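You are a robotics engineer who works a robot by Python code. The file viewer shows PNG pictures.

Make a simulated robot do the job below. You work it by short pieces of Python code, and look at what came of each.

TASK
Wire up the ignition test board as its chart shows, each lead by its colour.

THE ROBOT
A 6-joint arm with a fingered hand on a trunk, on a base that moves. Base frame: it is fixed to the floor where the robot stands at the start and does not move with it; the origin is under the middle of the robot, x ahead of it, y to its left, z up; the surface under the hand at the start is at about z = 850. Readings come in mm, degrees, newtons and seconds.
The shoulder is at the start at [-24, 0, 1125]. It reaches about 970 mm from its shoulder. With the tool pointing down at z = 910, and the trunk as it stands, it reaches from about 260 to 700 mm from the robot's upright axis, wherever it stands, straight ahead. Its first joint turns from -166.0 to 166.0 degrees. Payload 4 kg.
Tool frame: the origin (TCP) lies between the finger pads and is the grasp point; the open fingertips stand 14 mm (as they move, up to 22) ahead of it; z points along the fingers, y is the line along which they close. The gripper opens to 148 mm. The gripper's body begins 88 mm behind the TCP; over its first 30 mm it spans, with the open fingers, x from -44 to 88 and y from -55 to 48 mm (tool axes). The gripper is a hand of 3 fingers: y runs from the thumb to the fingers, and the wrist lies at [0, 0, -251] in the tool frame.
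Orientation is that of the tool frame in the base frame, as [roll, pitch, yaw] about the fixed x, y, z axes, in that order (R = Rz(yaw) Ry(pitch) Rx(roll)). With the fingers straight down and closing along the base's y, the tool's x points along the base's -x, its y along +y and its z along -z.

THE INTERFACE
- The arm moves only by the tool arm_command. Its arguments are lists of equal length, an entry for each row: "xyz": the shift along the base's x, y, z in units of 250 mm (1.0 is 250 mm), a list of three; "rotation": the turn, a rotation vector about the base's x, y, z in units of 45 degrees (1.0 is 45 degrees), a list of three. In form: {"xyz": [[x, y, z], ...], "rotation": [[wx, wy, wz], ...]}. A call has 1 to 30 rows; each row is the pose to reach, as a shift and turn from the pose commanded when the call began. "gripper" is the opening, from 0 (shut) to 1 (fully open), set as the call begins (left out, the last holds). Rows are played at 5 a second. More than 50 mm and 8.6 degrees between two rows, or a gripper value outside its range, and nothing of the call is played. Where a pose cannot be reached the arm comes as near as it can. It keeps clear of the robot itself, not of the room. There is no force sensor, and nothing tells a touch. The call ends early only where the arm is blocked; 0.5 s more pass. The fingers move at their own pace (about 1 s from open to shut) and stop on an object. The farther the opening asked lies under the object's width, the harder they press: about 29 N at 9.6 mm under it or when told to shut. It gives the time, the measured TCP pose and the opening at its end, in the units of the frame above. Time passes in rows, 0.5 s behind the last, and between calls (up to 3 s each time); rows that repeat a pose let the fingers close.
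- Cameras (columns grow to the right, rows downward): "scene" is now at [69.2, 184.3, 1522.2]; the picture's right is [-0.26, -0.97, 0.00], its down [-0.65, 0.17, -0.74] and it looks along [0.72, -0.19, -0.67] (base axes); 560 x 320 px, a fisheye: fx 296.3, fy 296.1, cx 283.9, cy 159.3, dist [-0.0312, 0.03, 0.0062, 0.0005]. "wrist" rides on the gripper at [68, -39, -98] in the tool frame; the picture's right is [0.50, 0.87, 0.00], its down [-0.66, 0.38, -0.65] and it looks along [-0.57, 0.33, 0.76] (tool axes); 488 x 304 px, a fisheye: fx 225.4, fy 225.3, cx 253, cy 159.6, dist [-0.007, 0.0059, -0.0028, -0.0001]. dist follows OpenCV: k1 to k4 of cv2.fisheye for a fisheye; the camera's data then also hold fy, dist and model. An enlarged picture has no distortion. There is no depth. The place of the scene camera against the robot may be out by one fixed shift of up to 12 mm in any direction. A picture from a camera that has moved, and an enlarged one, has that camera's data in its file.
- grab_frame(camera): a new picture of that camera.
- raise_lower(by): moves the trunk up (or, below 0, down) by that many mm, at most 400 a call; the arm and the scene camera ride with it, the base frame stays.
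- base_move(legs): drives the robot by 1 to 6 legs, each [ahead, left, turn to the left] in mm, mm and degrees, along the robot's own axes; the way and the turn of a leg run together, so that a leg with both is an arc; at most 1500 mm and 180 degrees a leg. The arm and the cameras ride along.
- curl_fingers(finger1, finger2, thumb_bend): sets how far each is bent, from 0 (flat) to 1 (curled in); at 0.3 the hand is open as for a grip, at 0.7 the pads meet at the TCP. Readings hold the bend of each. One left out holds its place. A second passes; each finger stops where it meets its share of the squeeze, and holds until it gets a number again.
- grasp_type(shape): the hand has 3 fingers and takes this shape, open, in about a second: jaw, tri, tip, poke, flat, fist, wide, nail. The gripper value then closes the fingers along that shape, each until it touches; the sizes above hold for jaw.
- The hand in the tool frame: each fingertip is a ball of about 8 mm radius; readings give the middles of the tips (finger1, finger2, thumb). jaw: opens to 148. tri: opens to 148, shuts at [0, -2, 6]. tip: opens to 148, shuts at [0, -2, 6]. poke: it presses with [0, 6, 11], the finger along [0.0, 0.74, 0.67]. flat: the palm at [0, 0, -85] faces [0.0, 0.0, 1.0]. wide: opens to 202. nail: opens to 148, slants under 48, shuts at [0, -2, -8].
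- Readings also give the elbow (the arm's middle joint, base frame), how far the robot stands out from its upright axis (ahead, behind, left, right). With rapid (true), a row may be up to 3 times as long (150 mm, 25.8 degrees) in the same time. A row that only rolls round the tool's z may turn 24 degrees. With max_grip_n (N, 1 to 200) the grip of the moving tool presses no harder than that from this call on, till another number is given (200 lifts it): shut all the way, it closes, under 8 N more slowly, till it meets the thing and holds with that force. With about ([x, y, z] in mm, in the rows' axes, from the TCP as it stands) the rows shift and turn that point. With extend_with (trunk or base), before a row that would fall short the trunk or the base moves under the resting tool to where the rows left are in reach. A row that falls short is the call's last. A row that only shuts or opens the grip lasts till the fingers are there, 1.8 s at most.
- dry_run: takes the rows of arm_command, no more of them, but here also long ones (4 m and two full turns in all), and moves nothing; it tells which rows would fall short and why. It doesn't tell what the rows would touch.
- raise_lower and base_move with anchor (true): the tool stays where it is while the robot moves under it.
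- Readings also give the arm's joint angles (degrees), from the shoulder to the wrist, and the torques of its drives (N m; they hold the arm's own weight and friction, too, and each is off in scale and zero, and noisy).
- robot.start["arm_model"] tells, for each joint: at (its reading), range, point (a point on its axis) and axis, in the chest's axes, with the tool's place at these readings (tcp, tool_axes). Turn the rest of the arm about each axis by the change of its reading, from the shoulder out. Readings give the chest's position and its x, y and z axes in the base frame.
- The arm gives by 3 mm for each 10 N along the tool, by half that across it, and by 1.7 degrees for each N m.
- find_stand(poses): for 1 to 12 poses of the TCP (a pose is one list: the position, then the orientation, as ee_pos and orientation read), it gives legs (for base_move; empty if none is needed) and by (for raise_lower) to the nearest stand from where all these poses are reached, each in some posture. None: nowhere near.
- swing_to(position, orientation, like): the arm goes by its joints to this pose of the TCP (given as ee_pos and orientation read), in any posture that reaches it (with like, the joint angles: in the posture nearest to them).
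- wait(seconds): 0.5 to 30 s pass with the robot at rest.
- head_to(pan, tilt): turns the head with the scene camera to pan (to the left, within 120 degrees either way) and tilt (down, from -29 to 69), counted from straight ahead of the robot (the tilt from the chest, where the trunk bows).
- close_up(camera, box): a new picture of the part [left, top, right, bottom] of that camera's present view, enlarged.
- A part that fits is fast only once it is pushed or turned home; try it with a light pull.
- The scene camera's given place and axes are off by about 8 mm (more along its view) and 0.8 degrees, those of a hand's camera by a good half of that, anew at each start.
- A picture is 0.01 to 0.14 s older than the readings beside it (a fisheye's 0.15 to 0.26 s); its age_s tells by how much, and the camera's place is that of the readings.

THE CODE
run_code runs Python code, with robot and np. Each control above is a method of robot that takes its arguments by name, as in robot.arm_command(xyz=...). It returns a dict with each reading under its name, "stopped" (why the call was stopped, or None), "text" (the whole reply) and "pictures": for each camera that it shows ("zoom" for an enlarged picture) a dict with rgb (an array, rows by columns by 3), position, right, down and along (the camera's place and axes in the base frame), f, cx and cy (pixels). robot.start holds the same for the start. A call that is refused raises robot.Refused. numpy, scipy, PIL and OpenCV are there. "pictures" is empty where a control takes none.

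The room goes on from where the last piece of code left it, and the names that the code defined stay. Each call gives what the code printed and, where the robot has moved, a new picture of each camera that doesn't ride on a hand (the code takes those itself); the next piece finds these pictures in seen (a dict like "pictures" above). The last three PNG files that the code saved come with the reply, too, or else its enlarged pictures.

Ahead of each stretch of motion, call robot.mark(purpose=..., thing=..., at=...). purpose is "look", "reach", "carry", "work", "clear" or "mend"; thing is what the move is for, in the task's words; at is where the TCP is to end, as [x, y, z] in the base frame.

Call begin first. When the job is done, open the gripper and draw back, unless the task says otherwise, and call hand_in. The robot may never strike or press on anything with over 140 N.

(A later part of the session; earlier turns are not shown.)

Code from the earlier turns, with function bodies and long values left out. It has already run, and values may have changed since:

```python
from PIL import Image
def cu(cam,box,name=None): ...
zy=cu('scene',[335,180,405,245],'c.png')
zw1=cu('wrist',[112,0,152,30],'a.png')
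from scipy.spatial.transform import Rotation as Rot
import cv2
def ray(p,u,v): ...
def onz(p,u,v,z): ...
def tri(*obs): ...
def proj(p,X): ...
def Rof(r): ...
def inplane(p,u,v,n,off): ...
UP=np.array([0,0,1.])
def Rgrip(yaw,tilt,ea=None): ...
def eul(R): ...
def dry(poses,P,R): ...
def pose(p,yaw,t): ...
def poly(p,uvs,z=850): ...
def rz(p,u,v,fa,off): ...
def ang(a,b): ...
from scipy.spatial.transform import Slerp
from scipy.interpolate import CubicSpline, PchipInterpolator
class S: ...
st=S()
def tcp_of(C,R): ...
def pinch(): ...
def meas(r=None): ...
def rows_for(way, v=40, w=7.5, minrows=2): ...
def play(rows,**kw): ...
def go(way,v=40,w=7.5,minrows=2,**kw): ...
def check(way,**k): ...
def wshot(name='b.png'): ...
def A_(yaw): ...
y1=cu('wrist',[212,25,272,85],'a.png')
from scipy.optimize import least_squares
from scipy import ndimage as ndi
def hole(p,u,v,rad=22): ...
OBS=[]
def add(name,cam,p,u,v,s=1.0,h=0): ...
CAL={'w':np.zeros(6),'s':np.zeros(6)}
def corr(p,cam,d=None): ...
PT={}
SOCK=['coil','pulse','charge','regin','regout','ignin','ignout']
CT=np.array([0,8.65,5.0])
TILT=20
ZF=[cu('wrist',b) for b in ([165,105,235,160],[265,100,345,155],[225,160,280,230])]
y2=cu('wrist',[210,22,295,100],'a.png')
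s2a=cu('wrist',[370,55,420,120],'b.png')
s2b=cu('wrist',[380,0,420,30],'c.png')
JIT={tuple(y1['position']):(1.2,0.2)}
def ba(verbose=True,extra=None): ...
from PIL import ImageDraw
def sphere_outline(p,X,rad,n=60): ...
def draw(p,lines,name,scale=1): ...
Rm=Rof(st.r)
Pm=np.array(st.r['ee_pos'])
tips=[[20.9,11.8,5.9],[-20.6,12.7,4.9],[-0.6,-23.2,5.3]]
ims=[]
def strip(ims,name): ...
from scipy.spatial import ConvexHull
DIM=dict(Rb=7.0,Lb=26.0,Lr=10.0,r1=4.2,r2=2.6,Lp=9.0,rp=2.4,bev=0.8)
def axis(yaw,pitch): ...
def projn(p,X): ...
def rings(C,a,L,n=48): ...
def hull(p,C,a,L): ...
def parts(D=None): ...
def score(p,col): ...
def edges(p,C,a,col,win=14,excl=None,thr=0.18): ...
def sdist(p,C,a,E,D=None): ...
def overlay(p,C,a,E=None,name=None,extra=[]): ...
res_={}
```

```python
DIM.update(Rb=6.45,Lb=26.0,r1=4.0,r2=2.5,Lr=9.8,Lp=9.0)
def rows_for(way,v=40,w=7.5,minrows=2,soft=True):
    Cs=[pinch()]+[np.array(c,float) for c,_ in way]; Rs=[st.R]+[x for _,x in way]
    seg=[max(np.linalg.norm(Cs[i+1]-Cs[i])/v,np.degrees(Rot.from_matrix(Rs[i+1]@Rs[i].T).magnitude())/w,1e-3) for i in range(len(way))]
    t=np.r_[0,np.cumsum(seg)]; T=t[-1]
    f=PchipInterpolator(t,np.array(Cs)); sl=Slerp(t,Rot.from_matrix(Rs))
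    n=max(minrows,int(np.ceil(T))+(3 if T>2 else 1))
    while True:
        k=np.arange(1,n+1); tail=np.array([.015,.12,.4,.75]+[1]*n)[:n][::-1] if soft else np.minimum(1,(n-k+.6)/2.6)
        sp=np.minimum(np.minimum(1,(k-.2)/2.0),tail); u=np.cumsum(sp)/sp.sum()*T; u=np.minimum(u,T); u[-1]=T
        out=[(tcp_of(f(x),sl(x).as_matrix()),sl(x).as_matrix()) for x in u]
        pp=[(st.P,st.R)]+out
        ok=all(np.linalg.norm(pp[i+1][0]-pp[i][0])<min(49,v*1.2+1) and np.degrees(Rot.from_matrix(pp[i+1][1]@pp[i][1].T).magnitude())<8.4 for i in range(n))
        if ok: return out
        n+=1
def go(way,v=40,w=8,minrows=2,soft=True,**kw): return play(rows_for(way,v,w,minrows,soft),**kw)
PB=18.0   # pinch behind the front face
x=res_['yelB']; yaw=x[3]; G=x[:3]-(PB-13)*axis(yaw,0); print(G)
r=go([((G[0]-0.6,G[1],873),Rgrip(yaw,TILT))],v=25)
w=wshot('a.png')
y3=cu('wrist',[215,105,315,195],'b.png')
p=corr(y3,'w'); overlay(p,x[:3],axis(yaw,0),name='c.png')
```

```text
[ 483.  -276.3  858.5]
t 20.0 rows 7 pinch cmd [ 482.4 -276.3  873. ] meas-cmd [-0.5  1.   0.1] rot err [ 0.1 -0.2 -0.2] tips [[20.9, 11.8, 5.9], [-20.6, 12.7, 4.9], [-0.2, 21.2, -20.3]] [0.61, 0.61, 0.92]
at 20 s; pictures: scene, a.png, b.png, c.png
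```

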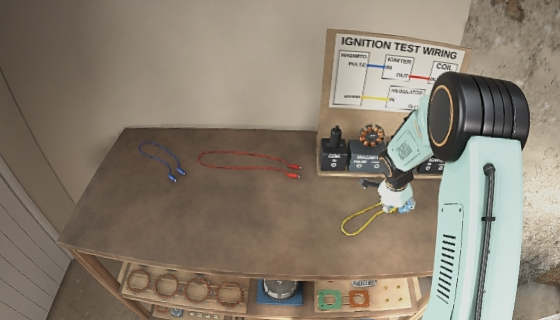

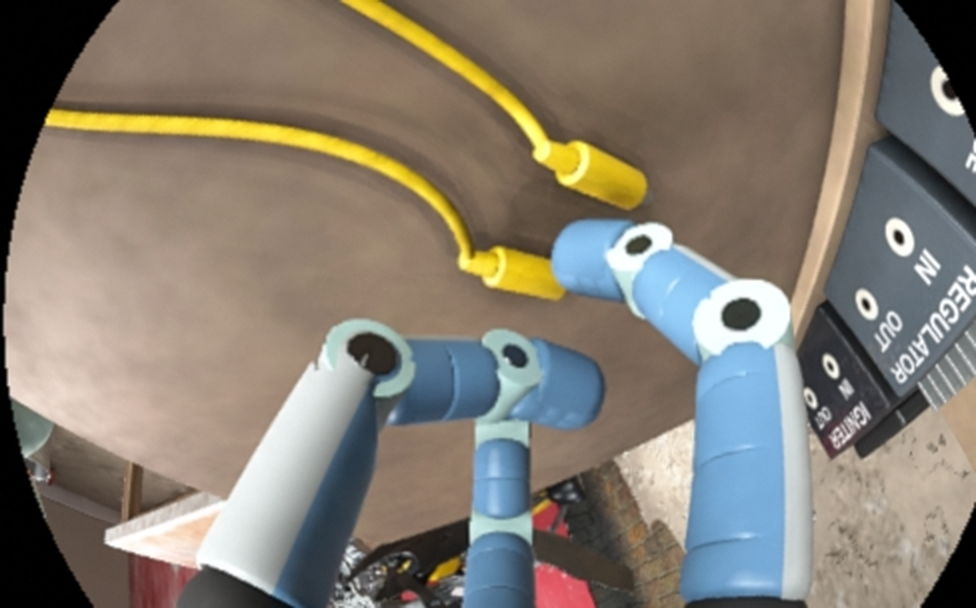

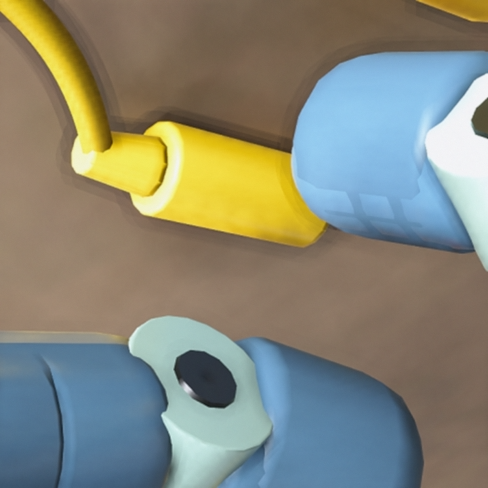

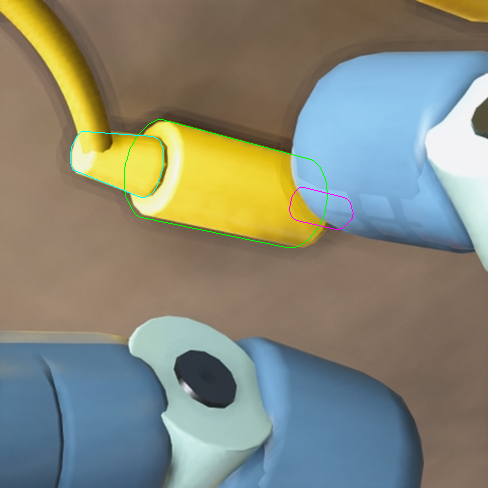

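```python
def sock_obs(names,cam='wrist',half=16,name=None,s=1.5):
    c='w' if cam=='wrist' else 's'
    full=robot.grab_frame(camera=cam)['pictures'][cam]; ims=[]; Hh,Ww=full['rgb'].shape[:2]
    for n in names:
        u,v=proj(corr(full,c),PT[n])
        if not(3<u<Ww-3 and 3<v<Hh-3): print(n,'outside'); continue
        z=cu(cam,[max(0,int(u-half)),max(0,int(v-half)),min(Ww,int(u+half)),min(Hh,int(v+half))])
        pz=corr(z,c); q=proj(pz,PT[n]); rad=int(np.linalg.norm(proj(pz,PT[n]+[0,0,6])-q)+np.linalg.norm(proj(pz,PT[n]+[1.7,5.7,0])-q))//2+10
        try:
            h=hole(z,*q,rad); h=hole(z,*h,rad)
        except Exception as e: print(n,'failed',e); continue
        ims.append(draw(z,[(q,'red'),(np.array(h),'lime')],None).resize((330,330)))
        PEND.append((n,c,z,h[0],h[1],s)); print(n,q,np.array(h))
    if name: strip(ims,name)
PEND=[]
sock_obs(['charge','regin','regout','ignin','ignout'],name='a.png')
yA3=cu('wrist',[255,55,335,115],'b.png')
```

```text
hole moved 364 411 373.7065637343802 408.303024110755
charge [363.8 411.4] [373.7 408.3]
hole moved 217 263 231.59666813668804 261.4991419379394
regin [216.6 262.9] [231.6 261.5]
hole moved 222 252 234.61998340950663 251.13162849374098
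regout [222.3 252.1] [234.6 251.1]
hole moved 231 237 238.35095281969677 236.72625752846386
ignin [230.5 237.3] [238.4 236.7]
hole moved 230 235 235.65310890985597 234.58461618880844
ignout [230.4 235.1] [235.7 234.6]
at 20 s; pictures: a.png, b.png
```

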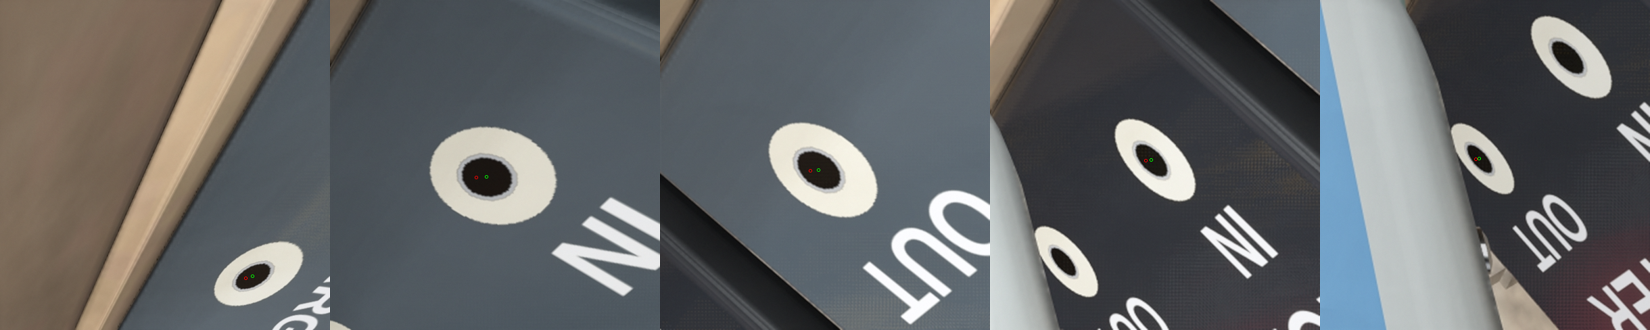

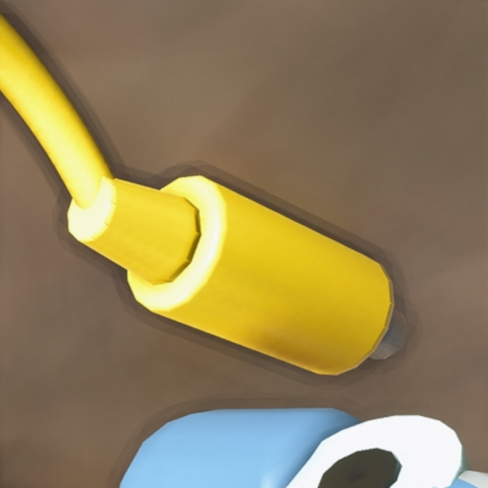

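```python
OBS+=PEND; PEND=[]
add('yelB_tail','w',y3,84,153,2.5); add('yelA_tail','w',yA3,92,209,3)
ba()
def bluemask(p,grow=8):
    I=p['rgb'].astype(int); m=(I[...,2]-I[...,0]>25)
    return ndi.binary_dilation(m,iterations=grow)
def mk_excl(m): return lambda q: m[int(np.clip(q[1],0,m.shape[0]-1)),int(np.clip(q[0],0,m.shape[1]-1))]
for nm,pp in (('yelB',(y2,y3)),('yelA',(y2,yA3))):
    x=res_[nm].copy(); ps=[corr(q,'w') for q in pp]
    for win in (14,8,6):
        Es=[edges(p,x[:3],axis(x[3],0),'y',win,mk_excl(bluemask(p))) for i,p in enumerate(ps)]
        f=lambda x: np.concatenate([sdist(p,x[:3],axis(x[3],0),E,{**DIM,'Rb':x[4],'Lb':x[5]}) for p,E in zip(ps,Es)])
        s=least_squares(f,x,loss='soft_l1'); x=s.x; DIM['Rb'],DIM['Lb']=x[4:6]
    with np.printoptions(precision=2): print(nm,x,np.sqrt((s.fun**2).mean()))
    res_[nm]=x
    strip([overlay(p,x[:3],axis(x[3],0),E) for p,E in zip(ps,Es)],'a.png' if nm=='yelB' else 'b.png')
```

```text
w [ 2.12  0.63  0.19  0.44 -0.75 -0.06] [0.97 2.08 1.97 0.13 0.23 0.2 ]
s [  2.64  -0.51 -12.93   0.26   0.23  -0.43] [3.04 4.97 2.31 0.31 0.22 0.22]
blueA_tail [824.29 352.3  862.27] [3.76 1.82 2.94]
blueA_tip [790.2  325.05 862.32] [3.48 1.69 2.94]
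blueB_tail [799.61 383.79 862.28] [3.79 1.76 2.94]
blueB_tip [765.85 356.32 862.33] [3.53 1.64 2.94]
charge [ 636.02 -285.28  896.77] [1.04 1.29 2.87]
coil [ 678.48 -148.04  896.76] [1.11 1.37 2.87]
ignin [ 579.96 -466.54  896.75] [1.59 1.52 2.87]
ignout [ 564.64 -515.93  896.75] [1.8  1.66 2.87]
pulse [ 653.69 -228.16  896.76] [1.   1.34 2.87]
redA_tail [744.39 -17.77 862.28] [1.93 1.59 2.95]
redA_tip [726.95 -58.15 862.31] [1.74 1.55 2.95]
redB_tail [707.6   -1.5  862.27] [1.84 1.42 2.94]
redB_tip [690.   -41.47 862.32] [1.64 1.38 2.94]
regin [ 615.08 -353.04  896.77] [1.19 1.34 2.87]
regout [ 600.41 -400.71  896.75] [1.34 1.39 2.87]
yelA_tail [ 513.73 -244.29  863.3 ] [0.74 0.92 2.88]
yelB_tail [ 476.34 -258.47  861.39] [0.7  0.85 2.85]
rms 0.4023919431309744 [('ignin', 'w', array([ 2.1 , -0.67]))]
s [  69.2  184.3 1522.2] [ 0. -0. -0.  0.  0. -0.]
w [ 348.3   31.  1443.5] [-0.04 -0.01 -0.02  0.02 -0.02 -0.02]
w [ 383.1 -258.7 1097.5] [ 1.87  1.2   0.28 -0.09  0.06  0.04]
w [ 513.3 -170.7 1031. ] [ 0.11 -0.08 -0.13  0.04  0.03  0.04]
w [ 516.4 -176.9  954.7] [-0.1   0.06  0.15 -0.05 -0.02 -0.02]
yelB [ 484.27 -281.53  858.06  -67.89    6.44   25.96] 0.7833219308277874
yelA [ 522.36 -269.11  857.17  -67.07    6.56   26.51] 1.45030359176584
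at 20 s; pictures: a.png, b.png
```

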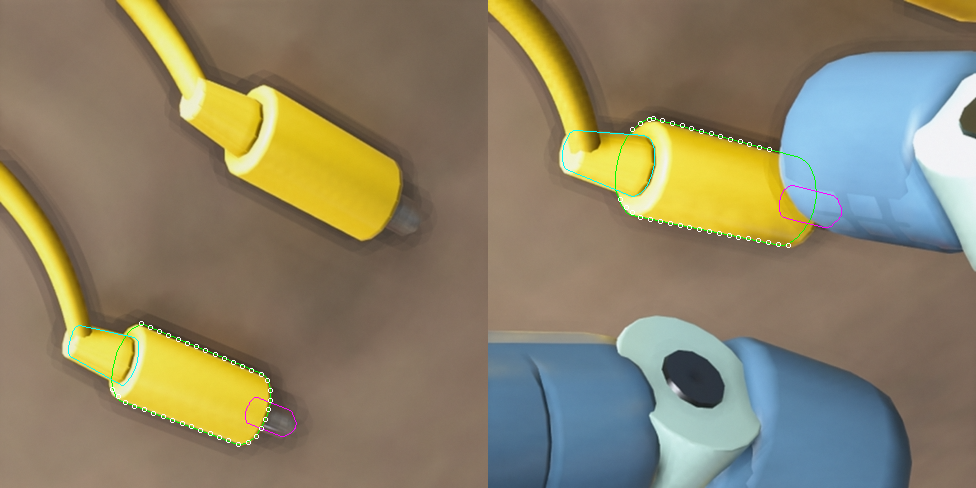

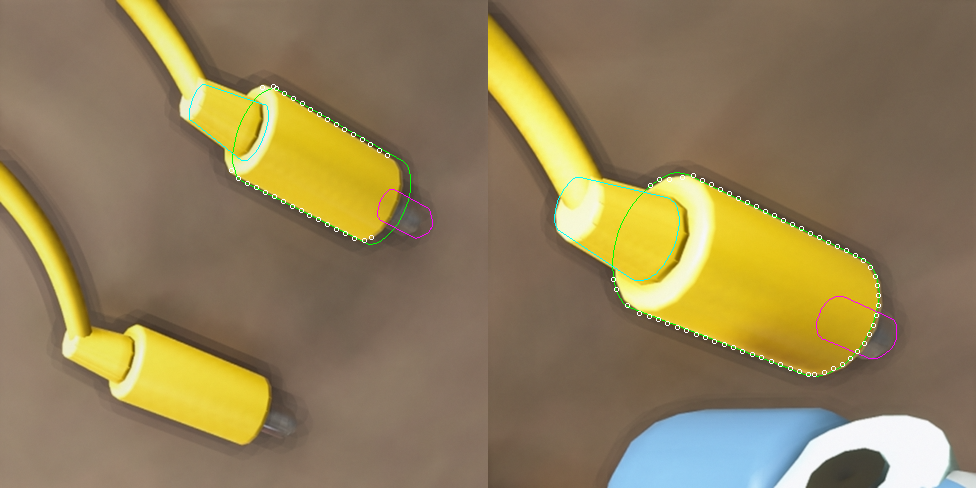

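```python
OBS=[o for o in OBS if not o[0].startswith('yel')]
SIL=[]  # (plug, cam, picture, edge points, weight)
def grab_edges(nm,cam,q,col,x,wins=(16,8,6)):
    # fit in this one picture (free in the picture plane), to get clean edge points
    p=corr(q,cam); ex=mk_excl(bluemask(p)) if col!='b' else None
    y=np.r_[x[:3],x[3],0.]; x0=y.copy()
    for win in wins:
        E=edges(p,y[:3],axis(*y[3:]),col,win,ex)
        y=least_squares(lambda y:np.r_[sdist(p,y[:3],axis(*y[3:]),E),(y-x0)/[3,3,3,3,3]],y,loss='soft_l1').x
    E=E[np.abs(sdist(p,y[:3],axis(*y[3:]),E))<2.5]
    return E,overlay(p,y[:3],axis(*y[3:]),E)
DIM.update(Rb=6.45,Lb=26.0)
PL={k:np.r_[v[:4],0.] for k,v in res_.items()}
ims=[]
for nm,qs in (('yelB',[('w',y1),('w',y2),('w',y3),('w',zw1),('s',zy)]),('yelA',[('w',y1),('w',y2),('w',yA3),('w',zw1),('s',zy)])):
    for cam,q in qs:
        E,im=grab_edges(nm,cam,q,'y',PL[nm],(18,12,8,6) if q not in (zw1,zy) else (10,6,5)) if False else grab_edges(nm,cam,q,'y',PL[nm],(18,12,8,6) if (q is not zw1 and q is not zy) else (10,6,5))
        SIL.append((nm,cam,q,E,np.sqrt(12/len(E)))); ims.append(im.resize((380,380)))
strip(ims[:5],'a.png'); strip(ims[5:],'b.png')
def ba(verbose=True,pitch_sd=5):
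    names=sorted({o[0] for o in OBS}); pl=sorted({s[0] for s in SIL})
    poses=sorted({(o[1],tuple(o[2]['position'])) for o in OBS+SIL}); pi={k:i for i,k in enumerate(poses)}
    JS=np.array([np.repeat(JIT.get(k[1],(.2,.06)),3) for k in poses]); n1=14+3*len(names); n2=n1+5*len(pl)
    def un(x): return {'w':x[:6],'s':x[6:12]},x[12:14],{n:x[14+3*i:17+3*i] for i,n in enumerate(names)},{n:x[n1+5*i:n1+5*i+5] for i,n in enumerate(pl)},x[n2:].reshape(-1,6)
    def res(x):
        c,dm,P,Q,J=un(x); out=[]; cache={}
        def cp(cam,p):
            if id(p) not in cache: cache[id(p)]=corr(p,cam,c[cam]+J[pi[(cam,tuple(p['position']))]])
            return cache[id(p)]
        for n,cam,p,u,v,s in OBS: out+=list((proj(cp(cam,p),P[n])-(u,v))/s)
        for n,cam,p,E,wt in SIL: out+=list(wt*sdist(cp(cam,p),Q[n][:3],axis(*Q[n][3:]),E,{**DIM,'Rb':dm[0],'Lb':dm[1]}))
        out+=list(c['w']/[3,3,3,.4,.4,.4])+list(c['s']/[8,8,10,.6,.6,.6])+list((J/JS).ravel())
        Z=np.array([P[n] for n in SOCK]); Z=Z-Z.mean(0); out+=list(Z[:,2]/0.1)
        d=Z[0]-Z[-1]; nn=np.array([d[1],-d[0],0]); out+=list(Z@nn/np.linalg.norm(nn)/0.3)
        z=np.array([P[n][2] for n in names if n.endswith('_tail') or n.endswith('_tip')]+[Q[n][2] for n in pl]); out+=list((z-z.mean())/0.5)
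        out+=[Q[n][4]/pitch_sd for n in pl]
        return np.array(out)
    x0=np.r_[CAL['w'],CAL['s'],DIM['Rb'],DIM['Lb'],np.concatenate([PT[n] for n in names]),np.concatenate([PL[n] for n in pl]),np.zeros(6*len(poses))]
    sol=least_squares(res,x0,loss='soft_l1',f_scale=2,max_nfev=25)
    c,dm,P,Q,J=un(sol.x); CAL.update({k:v.copy() for k,v in c.items()}); PT.update({k:v.copy() for k,v in P.items()}); PL.update({k:v.copy() for k,v in Q.items()}); DIM['Rb'],DIM['Lb']=dm
    sd=np.sqrt(np.diag(np.linalg.inv(sol.jac.T@sol.jac)))
    if verbose:
        with np.printoptions(precision=2):
            print('w',CAL['w'],sd[:6]); print('s',CAL['s'],sd[6:12],'dims',dm)
            for i,n in enumerate(names): print(n,PT[n],sd[14+3*i:17+3*i])
            for n in pl: print(n,PL[n])
            e=sol.fun[:2*len(OBS)].reshape(-1,2); print('rms',np.sqrt((e**2).mean()),[(OBS[i][0],OBS[i][1],e[i]) for i in range(len(OBS)) if np.abs(e[i]).max()>2])
            k=2*len(OBS); o=[]
            for s in SIL: o.append(np.sqrt((sol.fun[k:k+len(s[3])]**2).mean())/s[4]); k+=len(s[3])
            print('sil',np.array(o))
            for k,j in zip(poses,J): print(k[0],np.array(k[1]),j)
ba()
```

```text
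w [ 3.02  0.17  0.33  0.36 -0.88 -0.07] [0.78 2.04 1.94 0.11 0.21 0.19]
s [  2.37  -0.24 -13.88   0.3    0.25  -0.4 ] [2.88 3.74 2.14 0.22 0.21 0.21] dims [ 6.34 26.  ]
blueA_tail [827.11 353.   860.66] [3.4  1.76 2.85]
blueA_tip [792.82 325.67 860.71] [3.15 1.64 2.85]
blueB_tail [802.33 384.61 860.67] [3.44 1.69 2.85]
blueB_tip [768.38 357.05 860.71] [3.22 1.57 2.85]
charge [ 636.68 -286.06  896.3 ] [0.93 1.21 2.84]
coil [ 679.32 -148.58  896.29] [0.95 1.31 2.84]
ignin [ 580.25 -467.62  896.28] [1.52 1.39 2.84]
ignout [ 564.82 -517.12  896.28] [1.73 1.51 2.84]
pulse [ 654.39 -228.82  896.28] [0.87 1.27 2.84]
redA_tail [746.44 -18.32 860.68] [1.65 1.55 2.85]
redA_tip [728.88 -58.82 860.71] [1.48 1.5  2.85]
redB_tail [709.48  -1.95 860.67] [1.59 1.39 2.85]
redB_tip [691.76 -42.03 860.72] [1.41 1.34 2.85]
regin [ 615.61 -353.87  896.29] [1.1  1.24 2.84]
regout [ 600.84 -401.64  896.28] [1.26 1.28 2.84]
yelA [ 522.52 -266.02  861.23  -68.83   -5.67]
yelB [ 485.49 -280.25  860.18  -67.78    0.29]
rms 0.34382013593261157 []
sil [0.44 0.44 0.84 0.68 0.67 0.44 0.53 0.8  0.7  0.77]
s [  69.2  184.3 1522.2] [ 0. -0. -0.  0.  0. -0.]
w [ 348.3   31.  1443.5] [-0.03 -0.01 -0.02  0.01 -0.02 -0.01]
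w [ 383.1 -258.7 1097.5] [ 1.38  0.89  0.39 -0.08  0.01  0.01]
w [ 513.3 -170.7 1031. ] [ 0.19 -0.11 -0.12  0.05  0.04  0.05]
w [ 516.4 -176.9  954.7] [-0.19  0.1   0.13 -0.05 -0.03 -0.04]
at 20 s; pictures: a.png, b.png
```

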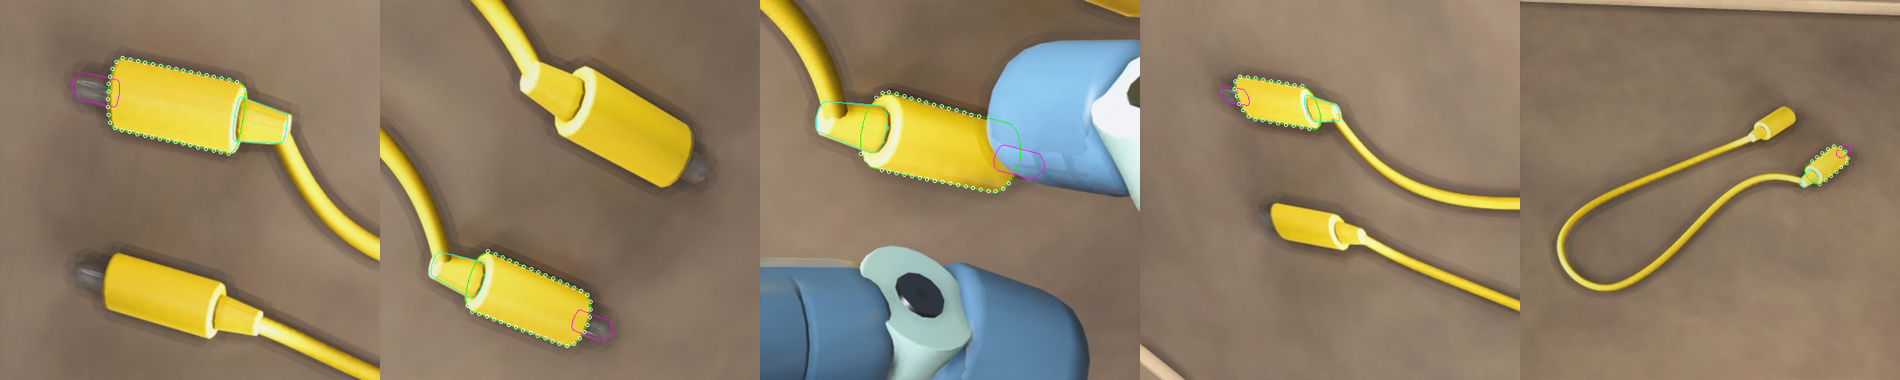

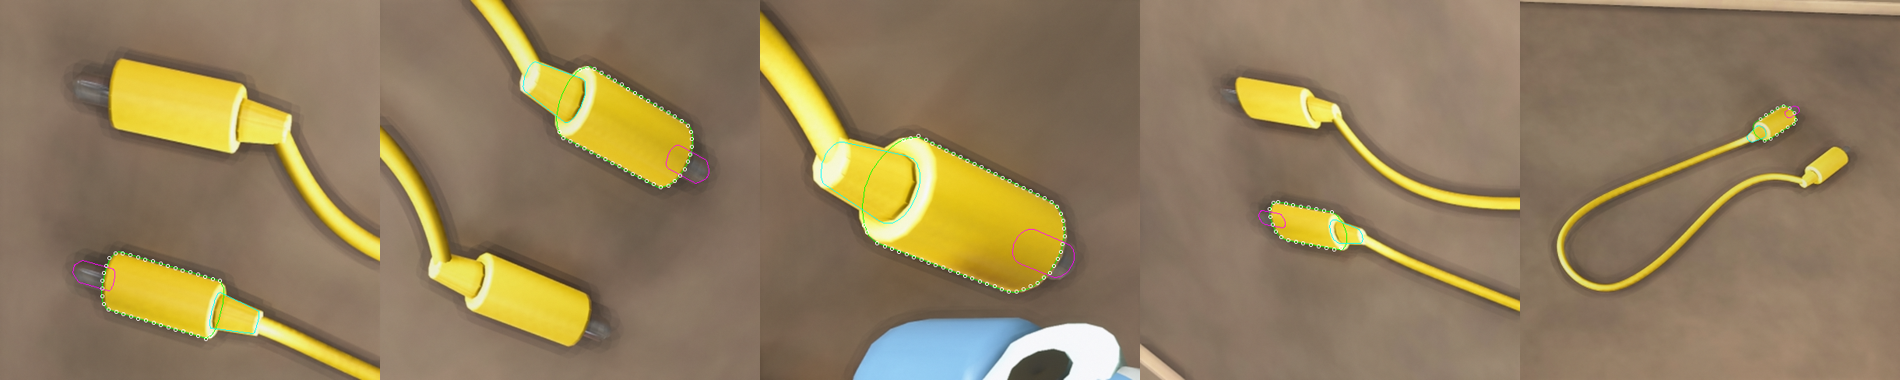

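```python
x=PL['yelB']; yaw=x[3]; G=x[:3]-(PB-13)*axis(yaw,0); print(G)
off=meas()[0]-pinch()
r=go([((G[0]-off[0],G[1]-off[1],860.5),Rgrip(yaw,TILT))],v=6)
print(r['joint torques'])
y4=cu('wrist',[215,105,315,195],'b.png')
overlay(corr(y4,'w'),x[:3],axis(yaw,0),name='c.png')
```

```text
[ 483.6 -275.6  860.2]
t 21.3 rows 6 pinch cmd [ 484.  -276.7  860.5] meas-cmd [-0.8 -0.9  1.7] rot err [ 0.1 -0.1  0.2] tips [[20.9, 11.8, 5.9], [-20.6, 12.7, 4.9], [-0.2, 21.2, -20.3]] [0.61, 0.61, 0.92]
[1.52, -20.72, -0.38, -5.17, -0.05, -0.13, -0.01]
at 21 s; pictures: scene, b.png, c.png
```

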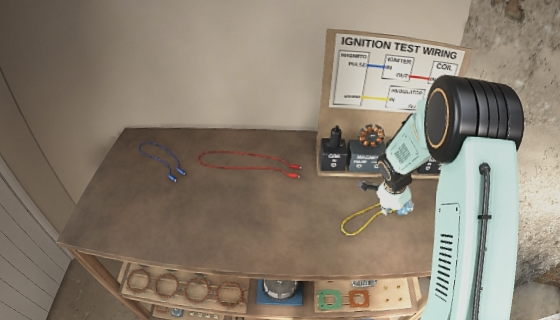

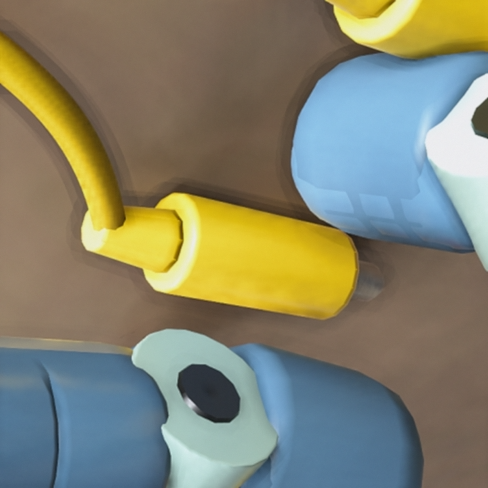

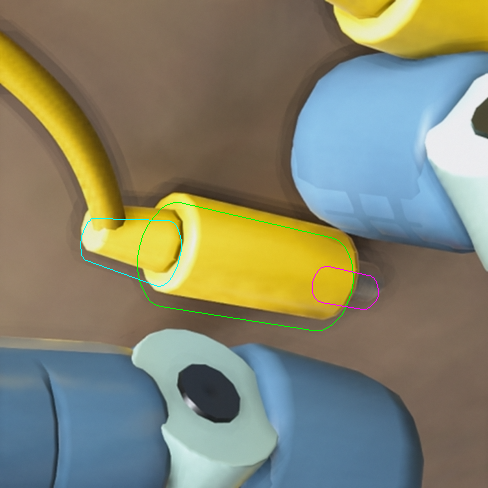

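```python
PEND=[]
sock_obs(['regin','regout','ignin'],name='a.png')
yA4=cu('wrist',[255,65,335,125])
x=PL['yelA']; overlay(corr(yA4,'w'),x[:3],axis(*x[3:]),name='b.png')
zs=cu('scene',[370,175,430,235],'c.png')
```

```text
hole moved 227 257 232.66370150136385 240.7672160065685
regin [227.4 256.6] [232.7 240.8]
hole moved 235 244 240.85924462972469 227.04292278391455
regout [234.6 243.7] [240.9 227. ]
no hole at 234 237
no hole at 234 237
ignin [233.9 237.2] [234 237]
at 21 s; pictures: a.png, b.png, c.png
```

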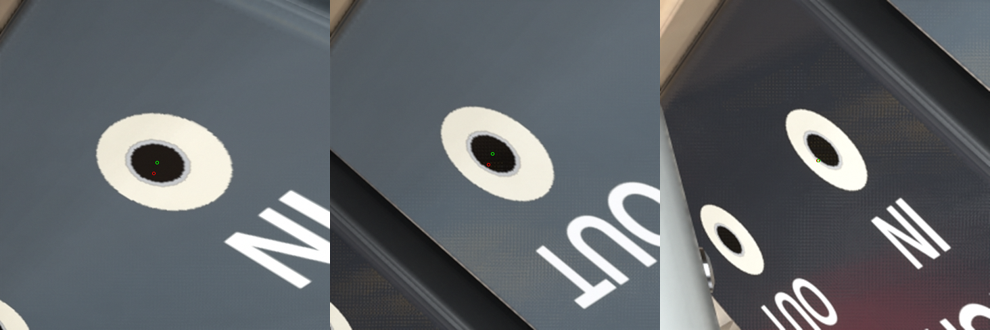

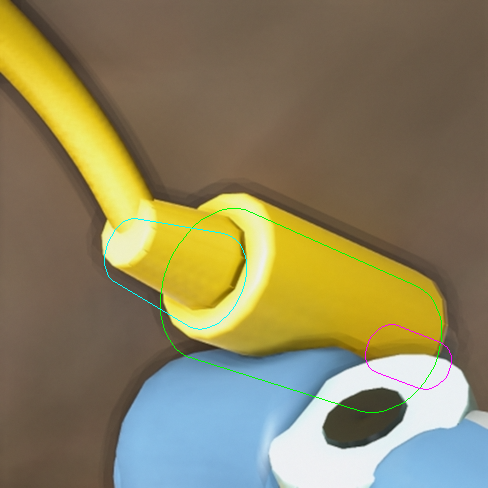

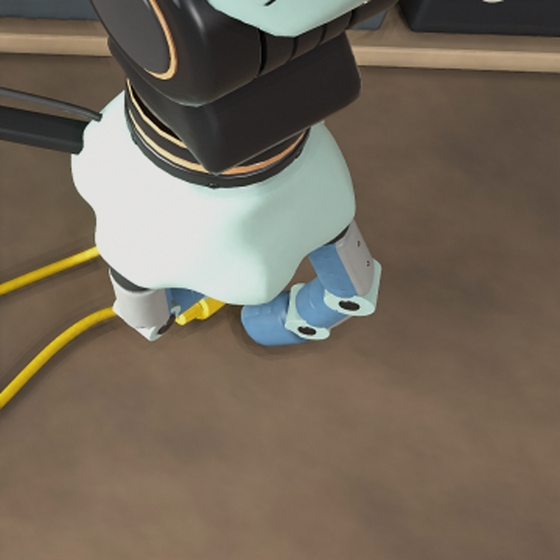

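```python
n,c,z,u,v,s=PEND[2]; PEND[2]=(n,c,z,*hole(z,240,222,25),s)
def pnp(pend,sils,sd=(3,1)):
    def f(j):
        out=[]
        for n,c,z,u,v,s in pend: out+=list((proj(corr(z,c,CAL[c]+j),PT[n])-(u,v))/s)
        for n,c,z,E,wt in sils: out+=list(wt*sdist(corr(z,c,CAL[c]+j),PL[n][:3],axis(*PL[n][3:]),E))
        return np.r_[out,j/np.repeat(sd,3)]
    s=least_squares(f,np.zeros(6),loss='soft_l1',f_scale=2); return s.x,np.sqrt((s.fun**2).mean())
def true_pose(z,j,r=None):
    r=r or st.r; R=Rof(r); P=np.array(r['ee_pos'])
    a=corr(z,'w'); b=corr(z,'w',CAL['w']+j)
    dR=np.c_[b['right'],b['down'],b['along']]@np.c_[a['right'],a['down'],a['along']].T
    return b['position']+dR@(P-a['position']),dR@R
EB,_=grab_edges('yelB','w',y4,'y',PL['yelB'],(22,14,8,6)); EA_,_=grab_edges('yelA','w',yA4,'y',PL['yelA'],(24,14,8,6))
j,e=pnp(PEND,[('yelB','w',y4,EB,.5),('yelA','w',yA4,EA_,.4)])
Pt,Rt=true_pose(y4,j)
with np.printoptions(precision=2):
    print(j,e); print('true pinch',Pt+Rt@CT,'read',meas()[0],'rot',Rot.from_matrix(Rt@meas()[1].T).as_rotvec(degrees=True))
    print('plug in tool',Rt.T@(PL['yelB'][:3]-Pt),Rt.T@axis(*PL['yelB'][3:]))
    for t in st.r['fingertips']: print(Pt+Rt@np.array(t))
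```

```text
[ 0.    1.35 -0.33 -0.06 -0.17  0.1 ] 0.4164641307773925
true pinch [ 482.22 -277.7   863.43] read [ 483.25 -277.59  862.24] rot [ 0.02  0.03 -0.2 ]
plug in tool [ 2.06 10.92  9.28] [0.   0.94 0.34]
[ 502.81 -272.83  863.69]
[ 464.57 -288.98  864.88]
[ 483.21 -280.76  891.49]
at 21 s; pictures: none, as the robot has not moved
```

```python
print(st.r['text'])
AM=robot.start['arm_model']
def fk(q,chestP,chestR):
    pts_=np.array(AM['point']+[AM['tcp']],float); ax=np.array(AM['axis'],float); T=np.array(AM['tool_axes'],float).T
    for i in range(7):
        if np.linalg.norm(ax[i])<.5: continue
        Rr=Rot.from_rotvec(ax[i]/np.linalg.norm(ax[i])*np.radians(q[i]-AM['at'][i])).as_matrix()
        pts_[i+1:]=(pts_[i+1:]-pts_[i])@Rr.T+pts_[i]; ax[i+1:]=ax[i+1:]@Rr.T; T=Rr@T
    return pts_@chestR.T+chestP,ax@chestR.T,chestR@T
cP=np.array(st.r['chest position']); cR=np.array(st.r['chest axes']).T
for q,tq in [([-10.5,4.9,0,65,-1.4,102.6,-79.9],(-13.15,-6.9,0.05)),([25.4,18.3,0,104.7,3.5,35.4,-117.4],(-16.3,-6.53,-0.38)),([21.7,26.8,0,103.3,-22.8,30.9,65.4],(-19.08,-5.7,-.11)),(st.r['joint angles'],(-20.72,-5.17,-.13))]:
    P_,ax,T=fk(q,cP,cR)
    lev=lambda j,k: float(np.cross(P_[k]-P_[j],-UP)@ax[j])
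    print(P_[-1],'j2 levers',np.array([lev(1,3),lev(1,5),lev(1,7)]),'j4',np.array([lev(3,5),lev(3,7)]),'j6',round(lev(5,7)),tq)
```

```text
time: 21.3
ee_pos: [479.5, -268.5, 864.0]
orientation: [160.1, -0.1, 22.4]
finger_gap: 20.6
shape: fingers
bend: [0.61, 0.61, 0.92]
fingertips: [[20.9, 11.8, 5.9], [-20.6, 12.7, 4.9], [-0.2, 21.2, -20.3]]
joint angles: [21.9, 37.2, 0.0, 102.7, -31.6, 22.0, 74.6]
joint torques: [1.52, -20.72, -0.38, -5.17, -0.05, -0.13, -0.01]
elbow: [247.7, -94.5, 1366.1]
joints allow a turn about the tool's z of: [100.0, -250.0]
trunk travel left (down, up): [-275.0, 42.0]
robot x, y, heading: [-1.8, -1.2, -0.1]
stands out: [542.0, 278.0, 353.0, 313.0]
chest position: [-53.9, -0.0, 1129.7]
chest axes: [[0.9912, 0.0, -0.1323], [0.0, 1.0, 0.0], [0.1323, 0.0, 0.9912]]
head pan, tilt: [-14.8, 42.1]
[ 416.9   69.5 1345.1] j2 levers [117.3 446.2 446.3] j4 [328.8 328.9] j6 0 (-13.15, -6.9, 0.05)
[ 472.  -230.8 1013.4] j2 levers [193.3 482.5 546.3] j4 [289.2 353. ] j6 64 (-16.3, -6.53, -0.38)
[ 477.4 -260.7  952. ] j2 levers [239.9 502.5 561.5] j4 [262.5 321.6] j6 36 (-19.08, -5.7, -0.11)
[ 480.9 -268.2  862.6] j2 levers [288.2 508.2 567.8] j4 [220.1 279.6] j6 23 (-20.72, -5.17, -0.13)
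at 21 s; pictures: none, as the robot has not moved
```

```python
r=robot.wait(seconds=0.5); st.r=r; print(r['time'],meas()[0],r['joint angles'],r['joint torques'])
y5=cu('wrist',[215,105,315,195]); print(y5['age_s'],y4['age_s'],y3['age_s'])
x=PL['yelB']; overlay(corr(y5,'w'),x[:3],axis(*x[3:]),name='c.png')
PEND=[]
sock_obs(['regin','regout'],name='a.png')
```

```text
21.8 [ 483.3 -277.6  862.4] [21.9, 37.2, 0.0, 102.7, -31.6, 22.0, 74.6] [1.71, -20.78, -0.1, -5.27, -0.03, -0.06, -0.04]
0.226 0.216 0.214
hole moved 225 263 233.68076815392777 251.0267360812241
regin [224.7 262.5] [233.7 251. ]
hole moved 234 242 243.17347730169342 230.21457801096193
regout [233.6 241.5] [243.2 230.2]
at 22 s; pictures: scene, c.png, a.png
```

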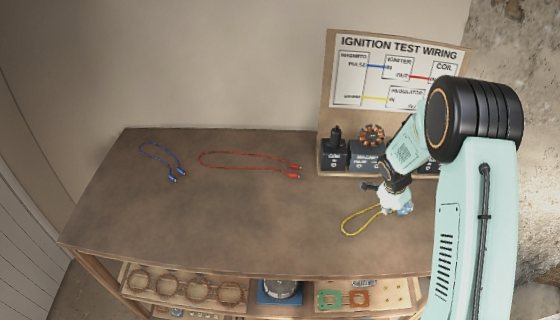

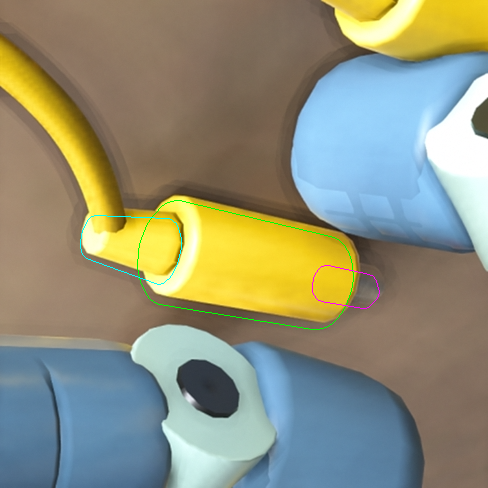

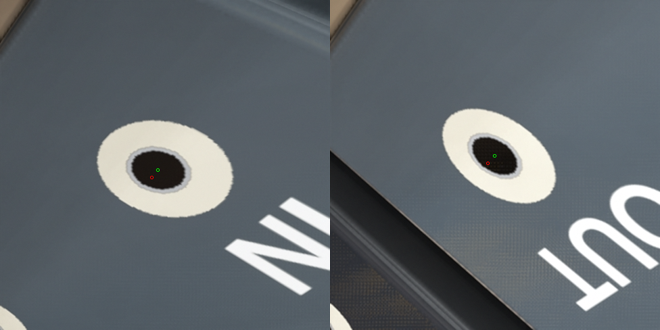

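```python
a=axis(PL['yelB'][3],0); lf=np.cross(UP,a)
r=go([(pinch()+1.8*lf-1.2*a-3.5*UP,st.R)],v=3,soft=False,minrows=3)
print(r['joint torques'],meas()[0])
y6=cu('wrist',[215,105,315,195])
def plug_in_tool(z,col,guess,wins=(22,14,8,6),name=None,sd=(3,3,3,1.5,5),excl=None):
    # guess: world centre, yaw, pitch
    p=corr(z,'w'); ex=excl or (mk_excl(bluemask(p)) if col!='b' else None); y=np.array(guess,float); x0=y.copy()
    for win in wins:
        E=edges(p,y[:3],axis(*y[3:]),col,win,ex)
        s=least_squares(lambda y:np.r_[sdist(p,y[:3],axis(*y[3:]),E)*.5,(y-x0)/sd],y,loss='soft_l1'); y=s.x
    R=Rof(st.r);P=np.array(st.r['ee_pos']); ct=R.T@(y[:3]-P); at=R.T@axis(*y[3:])
    im=overlay(p,y[:3],axis(*y[3:]),E,name)
    d=y[:3]-meas()[0]; a=axis(y[3],0)
    with np.printoptions(precision=2): print('plug',y,'in tool',ct,at,'from pinch (ahead,left,up)',np.array([d@a,d@np.cross(UP,a),d[2]]),'rms',round(2*np.sqrt((s.fun[:-5]**2).mean()),2))
    return y,ct,at
_=plug_in_tool(y6,'y',PL['yelB'],name='a.png',sd=(1,1,1,1,2))
```

```text
t 22.9 rows 3 pinch cmd [ 485.3 -274.9  857. ] meas-cmd [ 0.4 -0.9  3.5] rot err [-0.1 -0.2 -0. ] tips [[20.8, 13.4, 5.7], [-22.0, 13.3, 5.7], [-0.3, 21.8, -21.1]] [0.61, 0.61, 0.92]
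[0.61, -16.32, -0.56, -3.49, 0.21, -0.25, 0.11] [ 485.6 -275.8  860.5]
plug [ 486.32 -279.48  859.03  -67.15    0.68] in tool [-0.74 11.58  7.64] [0.01 0.94 0.33] from pinch (ahead,left,up) [ 3.65 -0.78 -1.47] rms 0.86
at 23 s; pictures: scene, a.png
```

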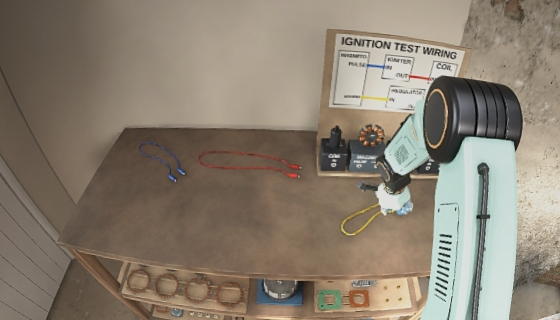

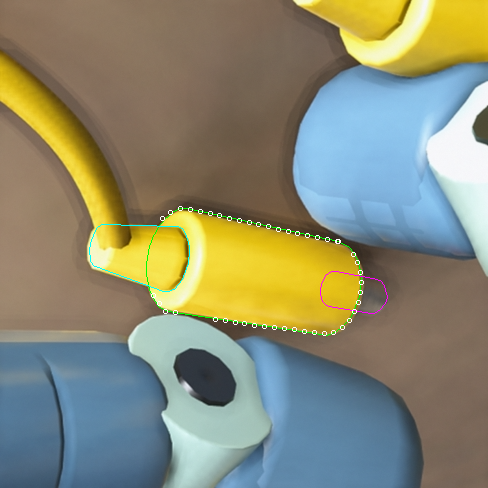

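```python
r=robot.curl_fingers(finger1=0.70,finger2=0.70); st.r=r; print(r['time'],r['fingertips'],r['bend'],r['joint torques'],meas()[0])
y7=cu('wrist',[215,105,315,195],'b.png')
g,ct,at=plug_in_tool(y7,'y',_[0],name='a.png',sd=(1.5,1.5,1.5,2,3))
```

```text
23.8 [[13.0, 6.5, 10.2], [-13.0, 7.5, 9.8], [-0.3, 21.8, -21.1]] [0.64, 0.64, 0.91] [-1.06, -9.34, -0.42, -0.21, 0.68, -0.12, 0.02] [ 485.3 -276.3  864.7]
plug [ 488.05 -279.5   858.82  -67.48    1.64] in tool [ 1.26 10.29 11.95] [0.   0.95 0.32] from pinch (ahead,left,up) [ 3.98  1.28 -5.93] rms 0.82
at 24 s; pictures: scene, b.png, a.png
```

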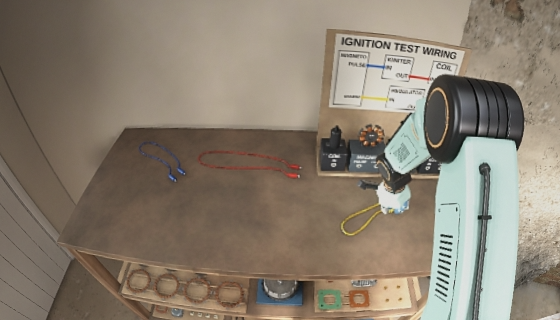

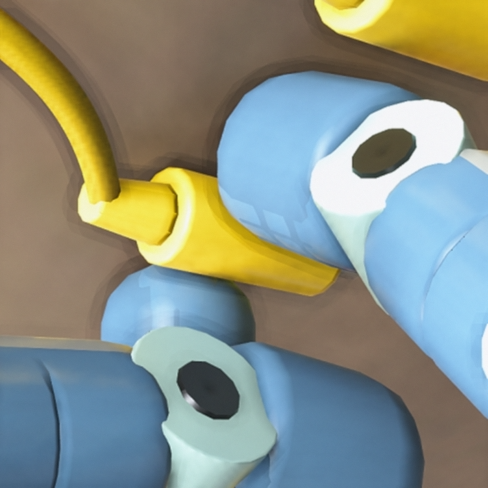

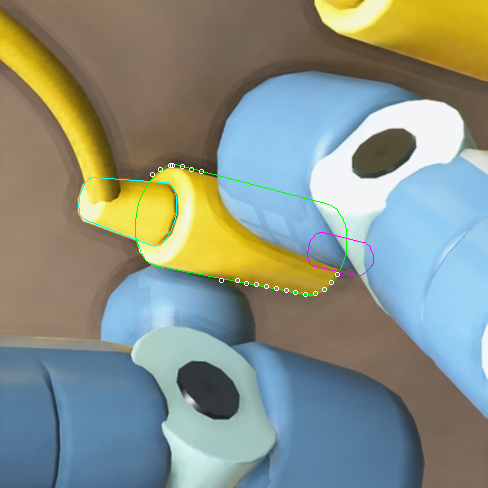

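```python
so=np.array([PT[n] for n in SOCK]); d=so[0]-so[-1]; BY=np.degrees(np.arctan2(-d[0],d[1])); NB=A_(BY); LB=np.cross(UP,NB); print('board yaw',BY)
robot.mark(purpose='carry',thing='yellow lead plug to regulator IN',at=list(map(float,PT['regin']-25*NB)))
c0=pinch()
r=go([(c0+[0,0,22],st.R),(c0+[10,-12,45],Rgrip(-58,TILT))],v=10)
print(r['joint torques'])
def guess_from_tool(ct,at):
    R=Rof(st.r);P=np.array(st.r['ee_pos']); a=R@at
    return np.r_[P+R@ct,np.degrees(np.arctan2(a[1],a[0])),np.degrees(np.arcsin(a[2]))]
y8=cu('wrist',[215,105,315,195],'b.png')
g,ct,at=plug_in_tool(y8,'y',guess_from_tool(ct,at),name='a.png',sd=(1.5,1.5,1.5,2,8))
zs=cu('scene',[370,165,430,225],'c.png')
```

```text
board yaw -17.258359965401645
t 26.0 rows 8 pinch cmd [ 495.3 -286.9  902. ] meas-cmd [ 0.3 -0.2  0.2] rot err [-0.  -0.1 -0.1] tips [[12.8, -1.7, 11.5], [-9.9, 0.1, 10.8], [-0.6, 21.9, -21.6]] [0.66, 0.67, 0.94]
[1.83, -19.66, -0.09, -5.35, -0.15, -0.31, 0.03]
Traceback (most recent call last):
  File "code39", line 11, in <module>
    g,ct,at=plug_in_tool(y8,'y',guess_from_tool(ct,at),name='a.png',sd=(1.5,1.5,1.5,2,8))
            ~~~~~~~~~~~~^^^^^^^^^^^^^^^^^^^^^^^^^^^^^^^^^^^^^^^^^^^^^^^^^^^^^^^^^^^^^^^^^
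  File "code37", line 11, in plug_in_tool
    s=least_squares(lambda y:np.r_[sdist(p,y[:3],axis(*y[3:]),E)*.5,(y-x0)/sd],y,loss='soft_l1'); y=s.x
  File "code37", line 11, in <lambda>
    s=least_squares(lambda y:np.r_[sdist(p,y[:3],axis(*y[3:]),E)*.5,(y-x0)/sd],y,loss='soft_l1'); y=s.x
                                   ~~~~~^^^^^^^^^^^^^^^^^^^^^^^^
  File "code27", line 35, in sdist
    _,eq=hull(p,C,a,parts(D)['body']); return (E@eq[:,:2].T+eq[:,2]).max(1)
                                               ~^~~~~~~~~~~
ValueError: matmul: Input operand 1 has a mismatch in its core dimension 0, with gufunc signature (n?,k),(k,m?)->(n?,m?) (size 2 is different from 0)
at 26 s; pictures: scene, b.png
```

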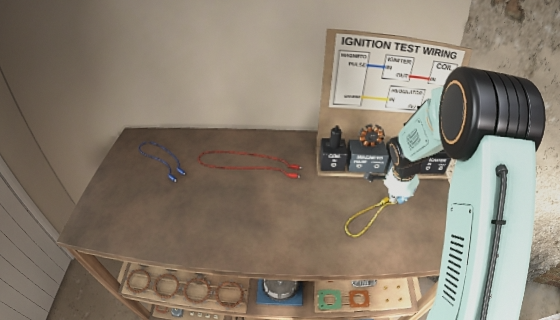

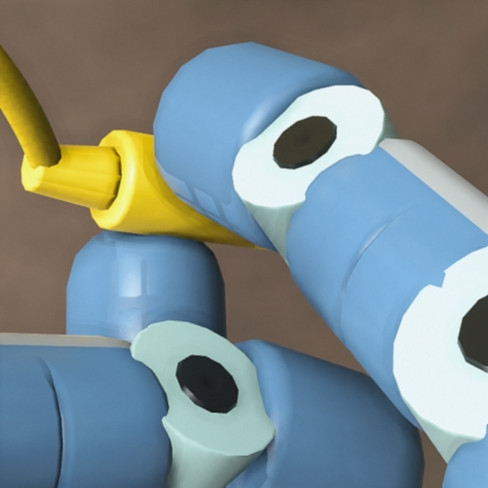

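```python
tp=np.array(st.r['fingertips']); mid=tp[:2].mean(0)
g,ct,at=plug_in_tool(y8,'y',guess_from_tool(mid+3.5*at+[0,0,1],at),name='a.png',sd=(1.5,1.5,1.5,2,8),wins=(26,16,10,6))
zs=cu('scene',[372,172,422,222],'c.png')
overlay(corr(zs,'s'),g[:3],axis(*g[3:]),name='b.png')
```

```text
plug [ 495.32 -285.14  889.53  -61.55  -10.64] in tool [ 0.75  2.64 16.27] [-0.06  0.86  0.51] from pinch (ahead,left,up) [ -1.81   0.67 -12.65] rms 0.73
at 26 s; pictures: a.png, c.png, b.png
```

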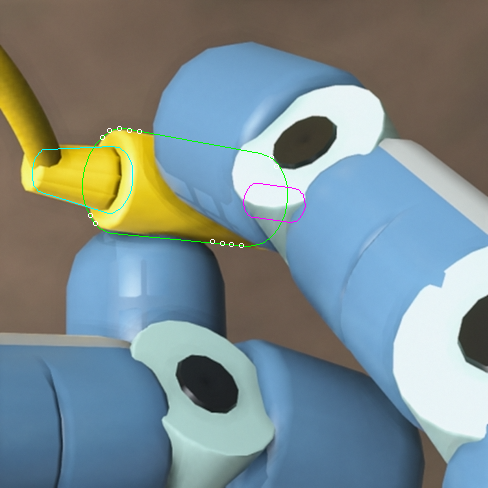

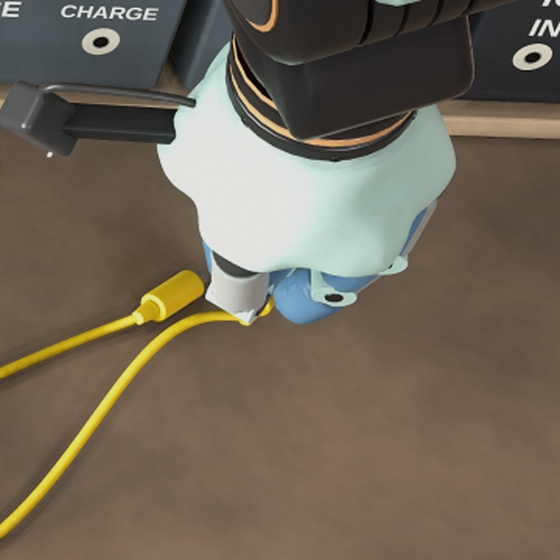

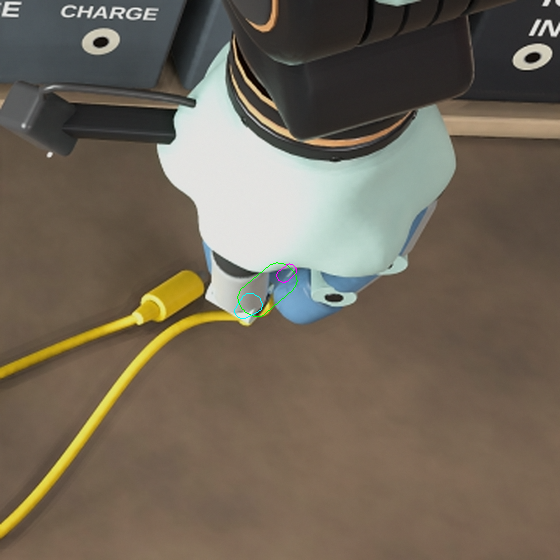

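```python
def edges2(p,C,a,col,win,excl=None,thr=0.15,step=4,use=('body','rel')):
    Pp=parts(); Hs={k:hull(p,C,a,Pp[k]) for k in Pp}; sc=score(p,col); out={}
    t=np.arange(-win,win+.01,.25)
    for k in use:
        H=Hs[k][0]; Hc=np.vstack([H,H[:1]]); L=np.r_[0,np.cumsum(np.linalg.norm(np.diff(Hc,axis=0),axis=1))]; o=[]
        for s in np.arange(0,L[-1],step):
            i=min(np.searchsorted(L,s,side='right')-1,len(H)-1); e=Hc[i+1]-Hc[i]; le=np.linalg.norm(e); q=Hc[i]+e/le*(s-L[i]); n=np.array([e[1],-e[0]])/le
            eq=Hs['rel' if k=='body' else 'body'][1]
            if (eq[:,:2]@q+eq[:,2]).max()<max(3,win*.6): continue
            if excl is not None and excl(q): continue
            if not(win<q[0]<sc.shape[1]-win and win<q[1]<sc.shape[0]-win): continue
            v=ndi.map_coordinates(sc,[q[1]+t*n[1],q[0]+t*n[0]],order=1); g=v[:-12]-v[12:]; j=np.argmax(g)
            if g[j]>thr and 0<j<len(g)-1:
                if v[min(len(v)-1,j+22)]>0.6*v[max(0,j-8)]: continue
                o.append(q+n*t[j+6])
        out[k]=np.array(o).reshape(-1,2)
    return out
def sd2(p,C,a,E,D=None):
    Pp=parts(D); o=[]
    for k in E:
        if len(E[k]): eq=hull(p,C,a,Pp[k])[1]; o.append((E[k]@eq[:,:2].T+eq[:,2]).max(1))
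    return np.concatenate(o)
def fit1(z,col,guess,sd,wins=(16,10,6,5),excl=None,cam='w',extra=None,use=('body','rel')):
    p=corr(z,cam); y=np.array(guess,float); x0=y.copy()
    for win in wins:
        E=edges2(p,y[:3],axis(*y[3:]),col,win,excl,use=use)
        s=least_squares(lambda y:np.r_[sd2(p,y[:3],axis(*y[3:]),E)*.5,(y-x0)/sd,extra(y) if extra else []],y,loss='soft_l1',f_scale=.5); y=s.x
    n=sum(len(e) for e in E.values())
    return y,E,np.sqrt(np.diag(np.linalg.inv(s.jac.T@s.jac))),np.median(np.abs(s.fun[:n]))*2
views=[]
for z,ex in ((y1,None),(y2,None),(y3,lambda q:q[0]>285),(y5,None),(y6,lambda q:q[0]>325 and q[1]<260)):
    y,E,sd,e=fit1(z,'y',PL['yelB'],(1,1,1,.3,.3),wins=(18,10,6,5),excl=ex); views.append((corr(z,'w'),E,y))
keys=['Rb','Lb','r1','r2','Lr','bev']
def f(x):
    D={**DIM,**dict(zip(keys,x[:6]))}; o=[]
    for i,(p,E,y) in enumerate(views):
        c=x[6+3*i:9+3*i]; o+=list(sd2(p,c,axis(*PL['yelB'][3:]),E,D)*.5)+list((c-PL['yelB'][:3])/1.0)
    return np.array(o)
s=least_squares(f,np.r_[[DIM[k] for k in keys],np.concatenate([v[2][:3] for v in views])],loss='soft_l1',f_scale=.5)
with np.printoptions(precision=2): print(s.x,np.median(np.abs(s.fun))*2)
DIM.update(dict(zip(keys,s.x[:6])))
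ex8=lambda q:(q[0]>148 and q[1]<228) or q[0]>258
g0=guess_from_tool(np.array([1.4,2.5,14.5]),np.array([0,.91,.42]))
y,E,sd,e=fit1(y8,'y',g0,(2,2,2,6,8),excl=ex8,wins=(22,14,8,5,5))
def report(y):
    R=Rof(st.r);P=np.array(st.r['ee_pos']); ct=R.T@(y[:3]-P); at=R.T@axis(*y[3:]); mid=np.array(st.r['fingertips'])[:2].mean(0); d=R@(ct-mid); a=axis(*y[3:]); l=np.cross(UP,a); l/=np.linalg.norm(l)
    with np.printoptions(precision=2): print('plug',y,'tool',ct,'axis yaw/tilt in tool',np.degrees([np.arcsin(at[0]),np.arctan2(at[2],at[1])]),'from tips (ahead,left,up)',np.array([d@a,d@l,d@np.cross(a,l)]))
    return ct,at
ct,at=report(y); print(sd,e)
strip([overlay(views[4][0],s.x[18:21],axis(*PL['yelB'][3:]),np.vstack(list(views[4][1].values()))),overlay(corr(y8,'w'),y[:3],axis(*y[3:]),np.vstack(list(E.values())))],'a.png')
```

```text
[   6.34   25.87    4.13    2.86    9.9     0.52  485.07 -282.1   860.22
  484.92 -280.07  860.32  485.59 -280.46  859.76  486.3  -280.37  859.46
  486.26 -279.51  858.99] 0.33760858739217525
plug [ 496.   -286.59  888.91  -49.08    4.84] tool [ 0.56  3.91 17.4 ] axis yaw/tilt in tool [ 9.   15.21] from tips (ahead,left,up) [ 5.97 -1.91 -4.77]
[0.3 0.7 0.7 2.3 2.7] 0.5963261799700348
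at 26 s; pictures: a.png
```

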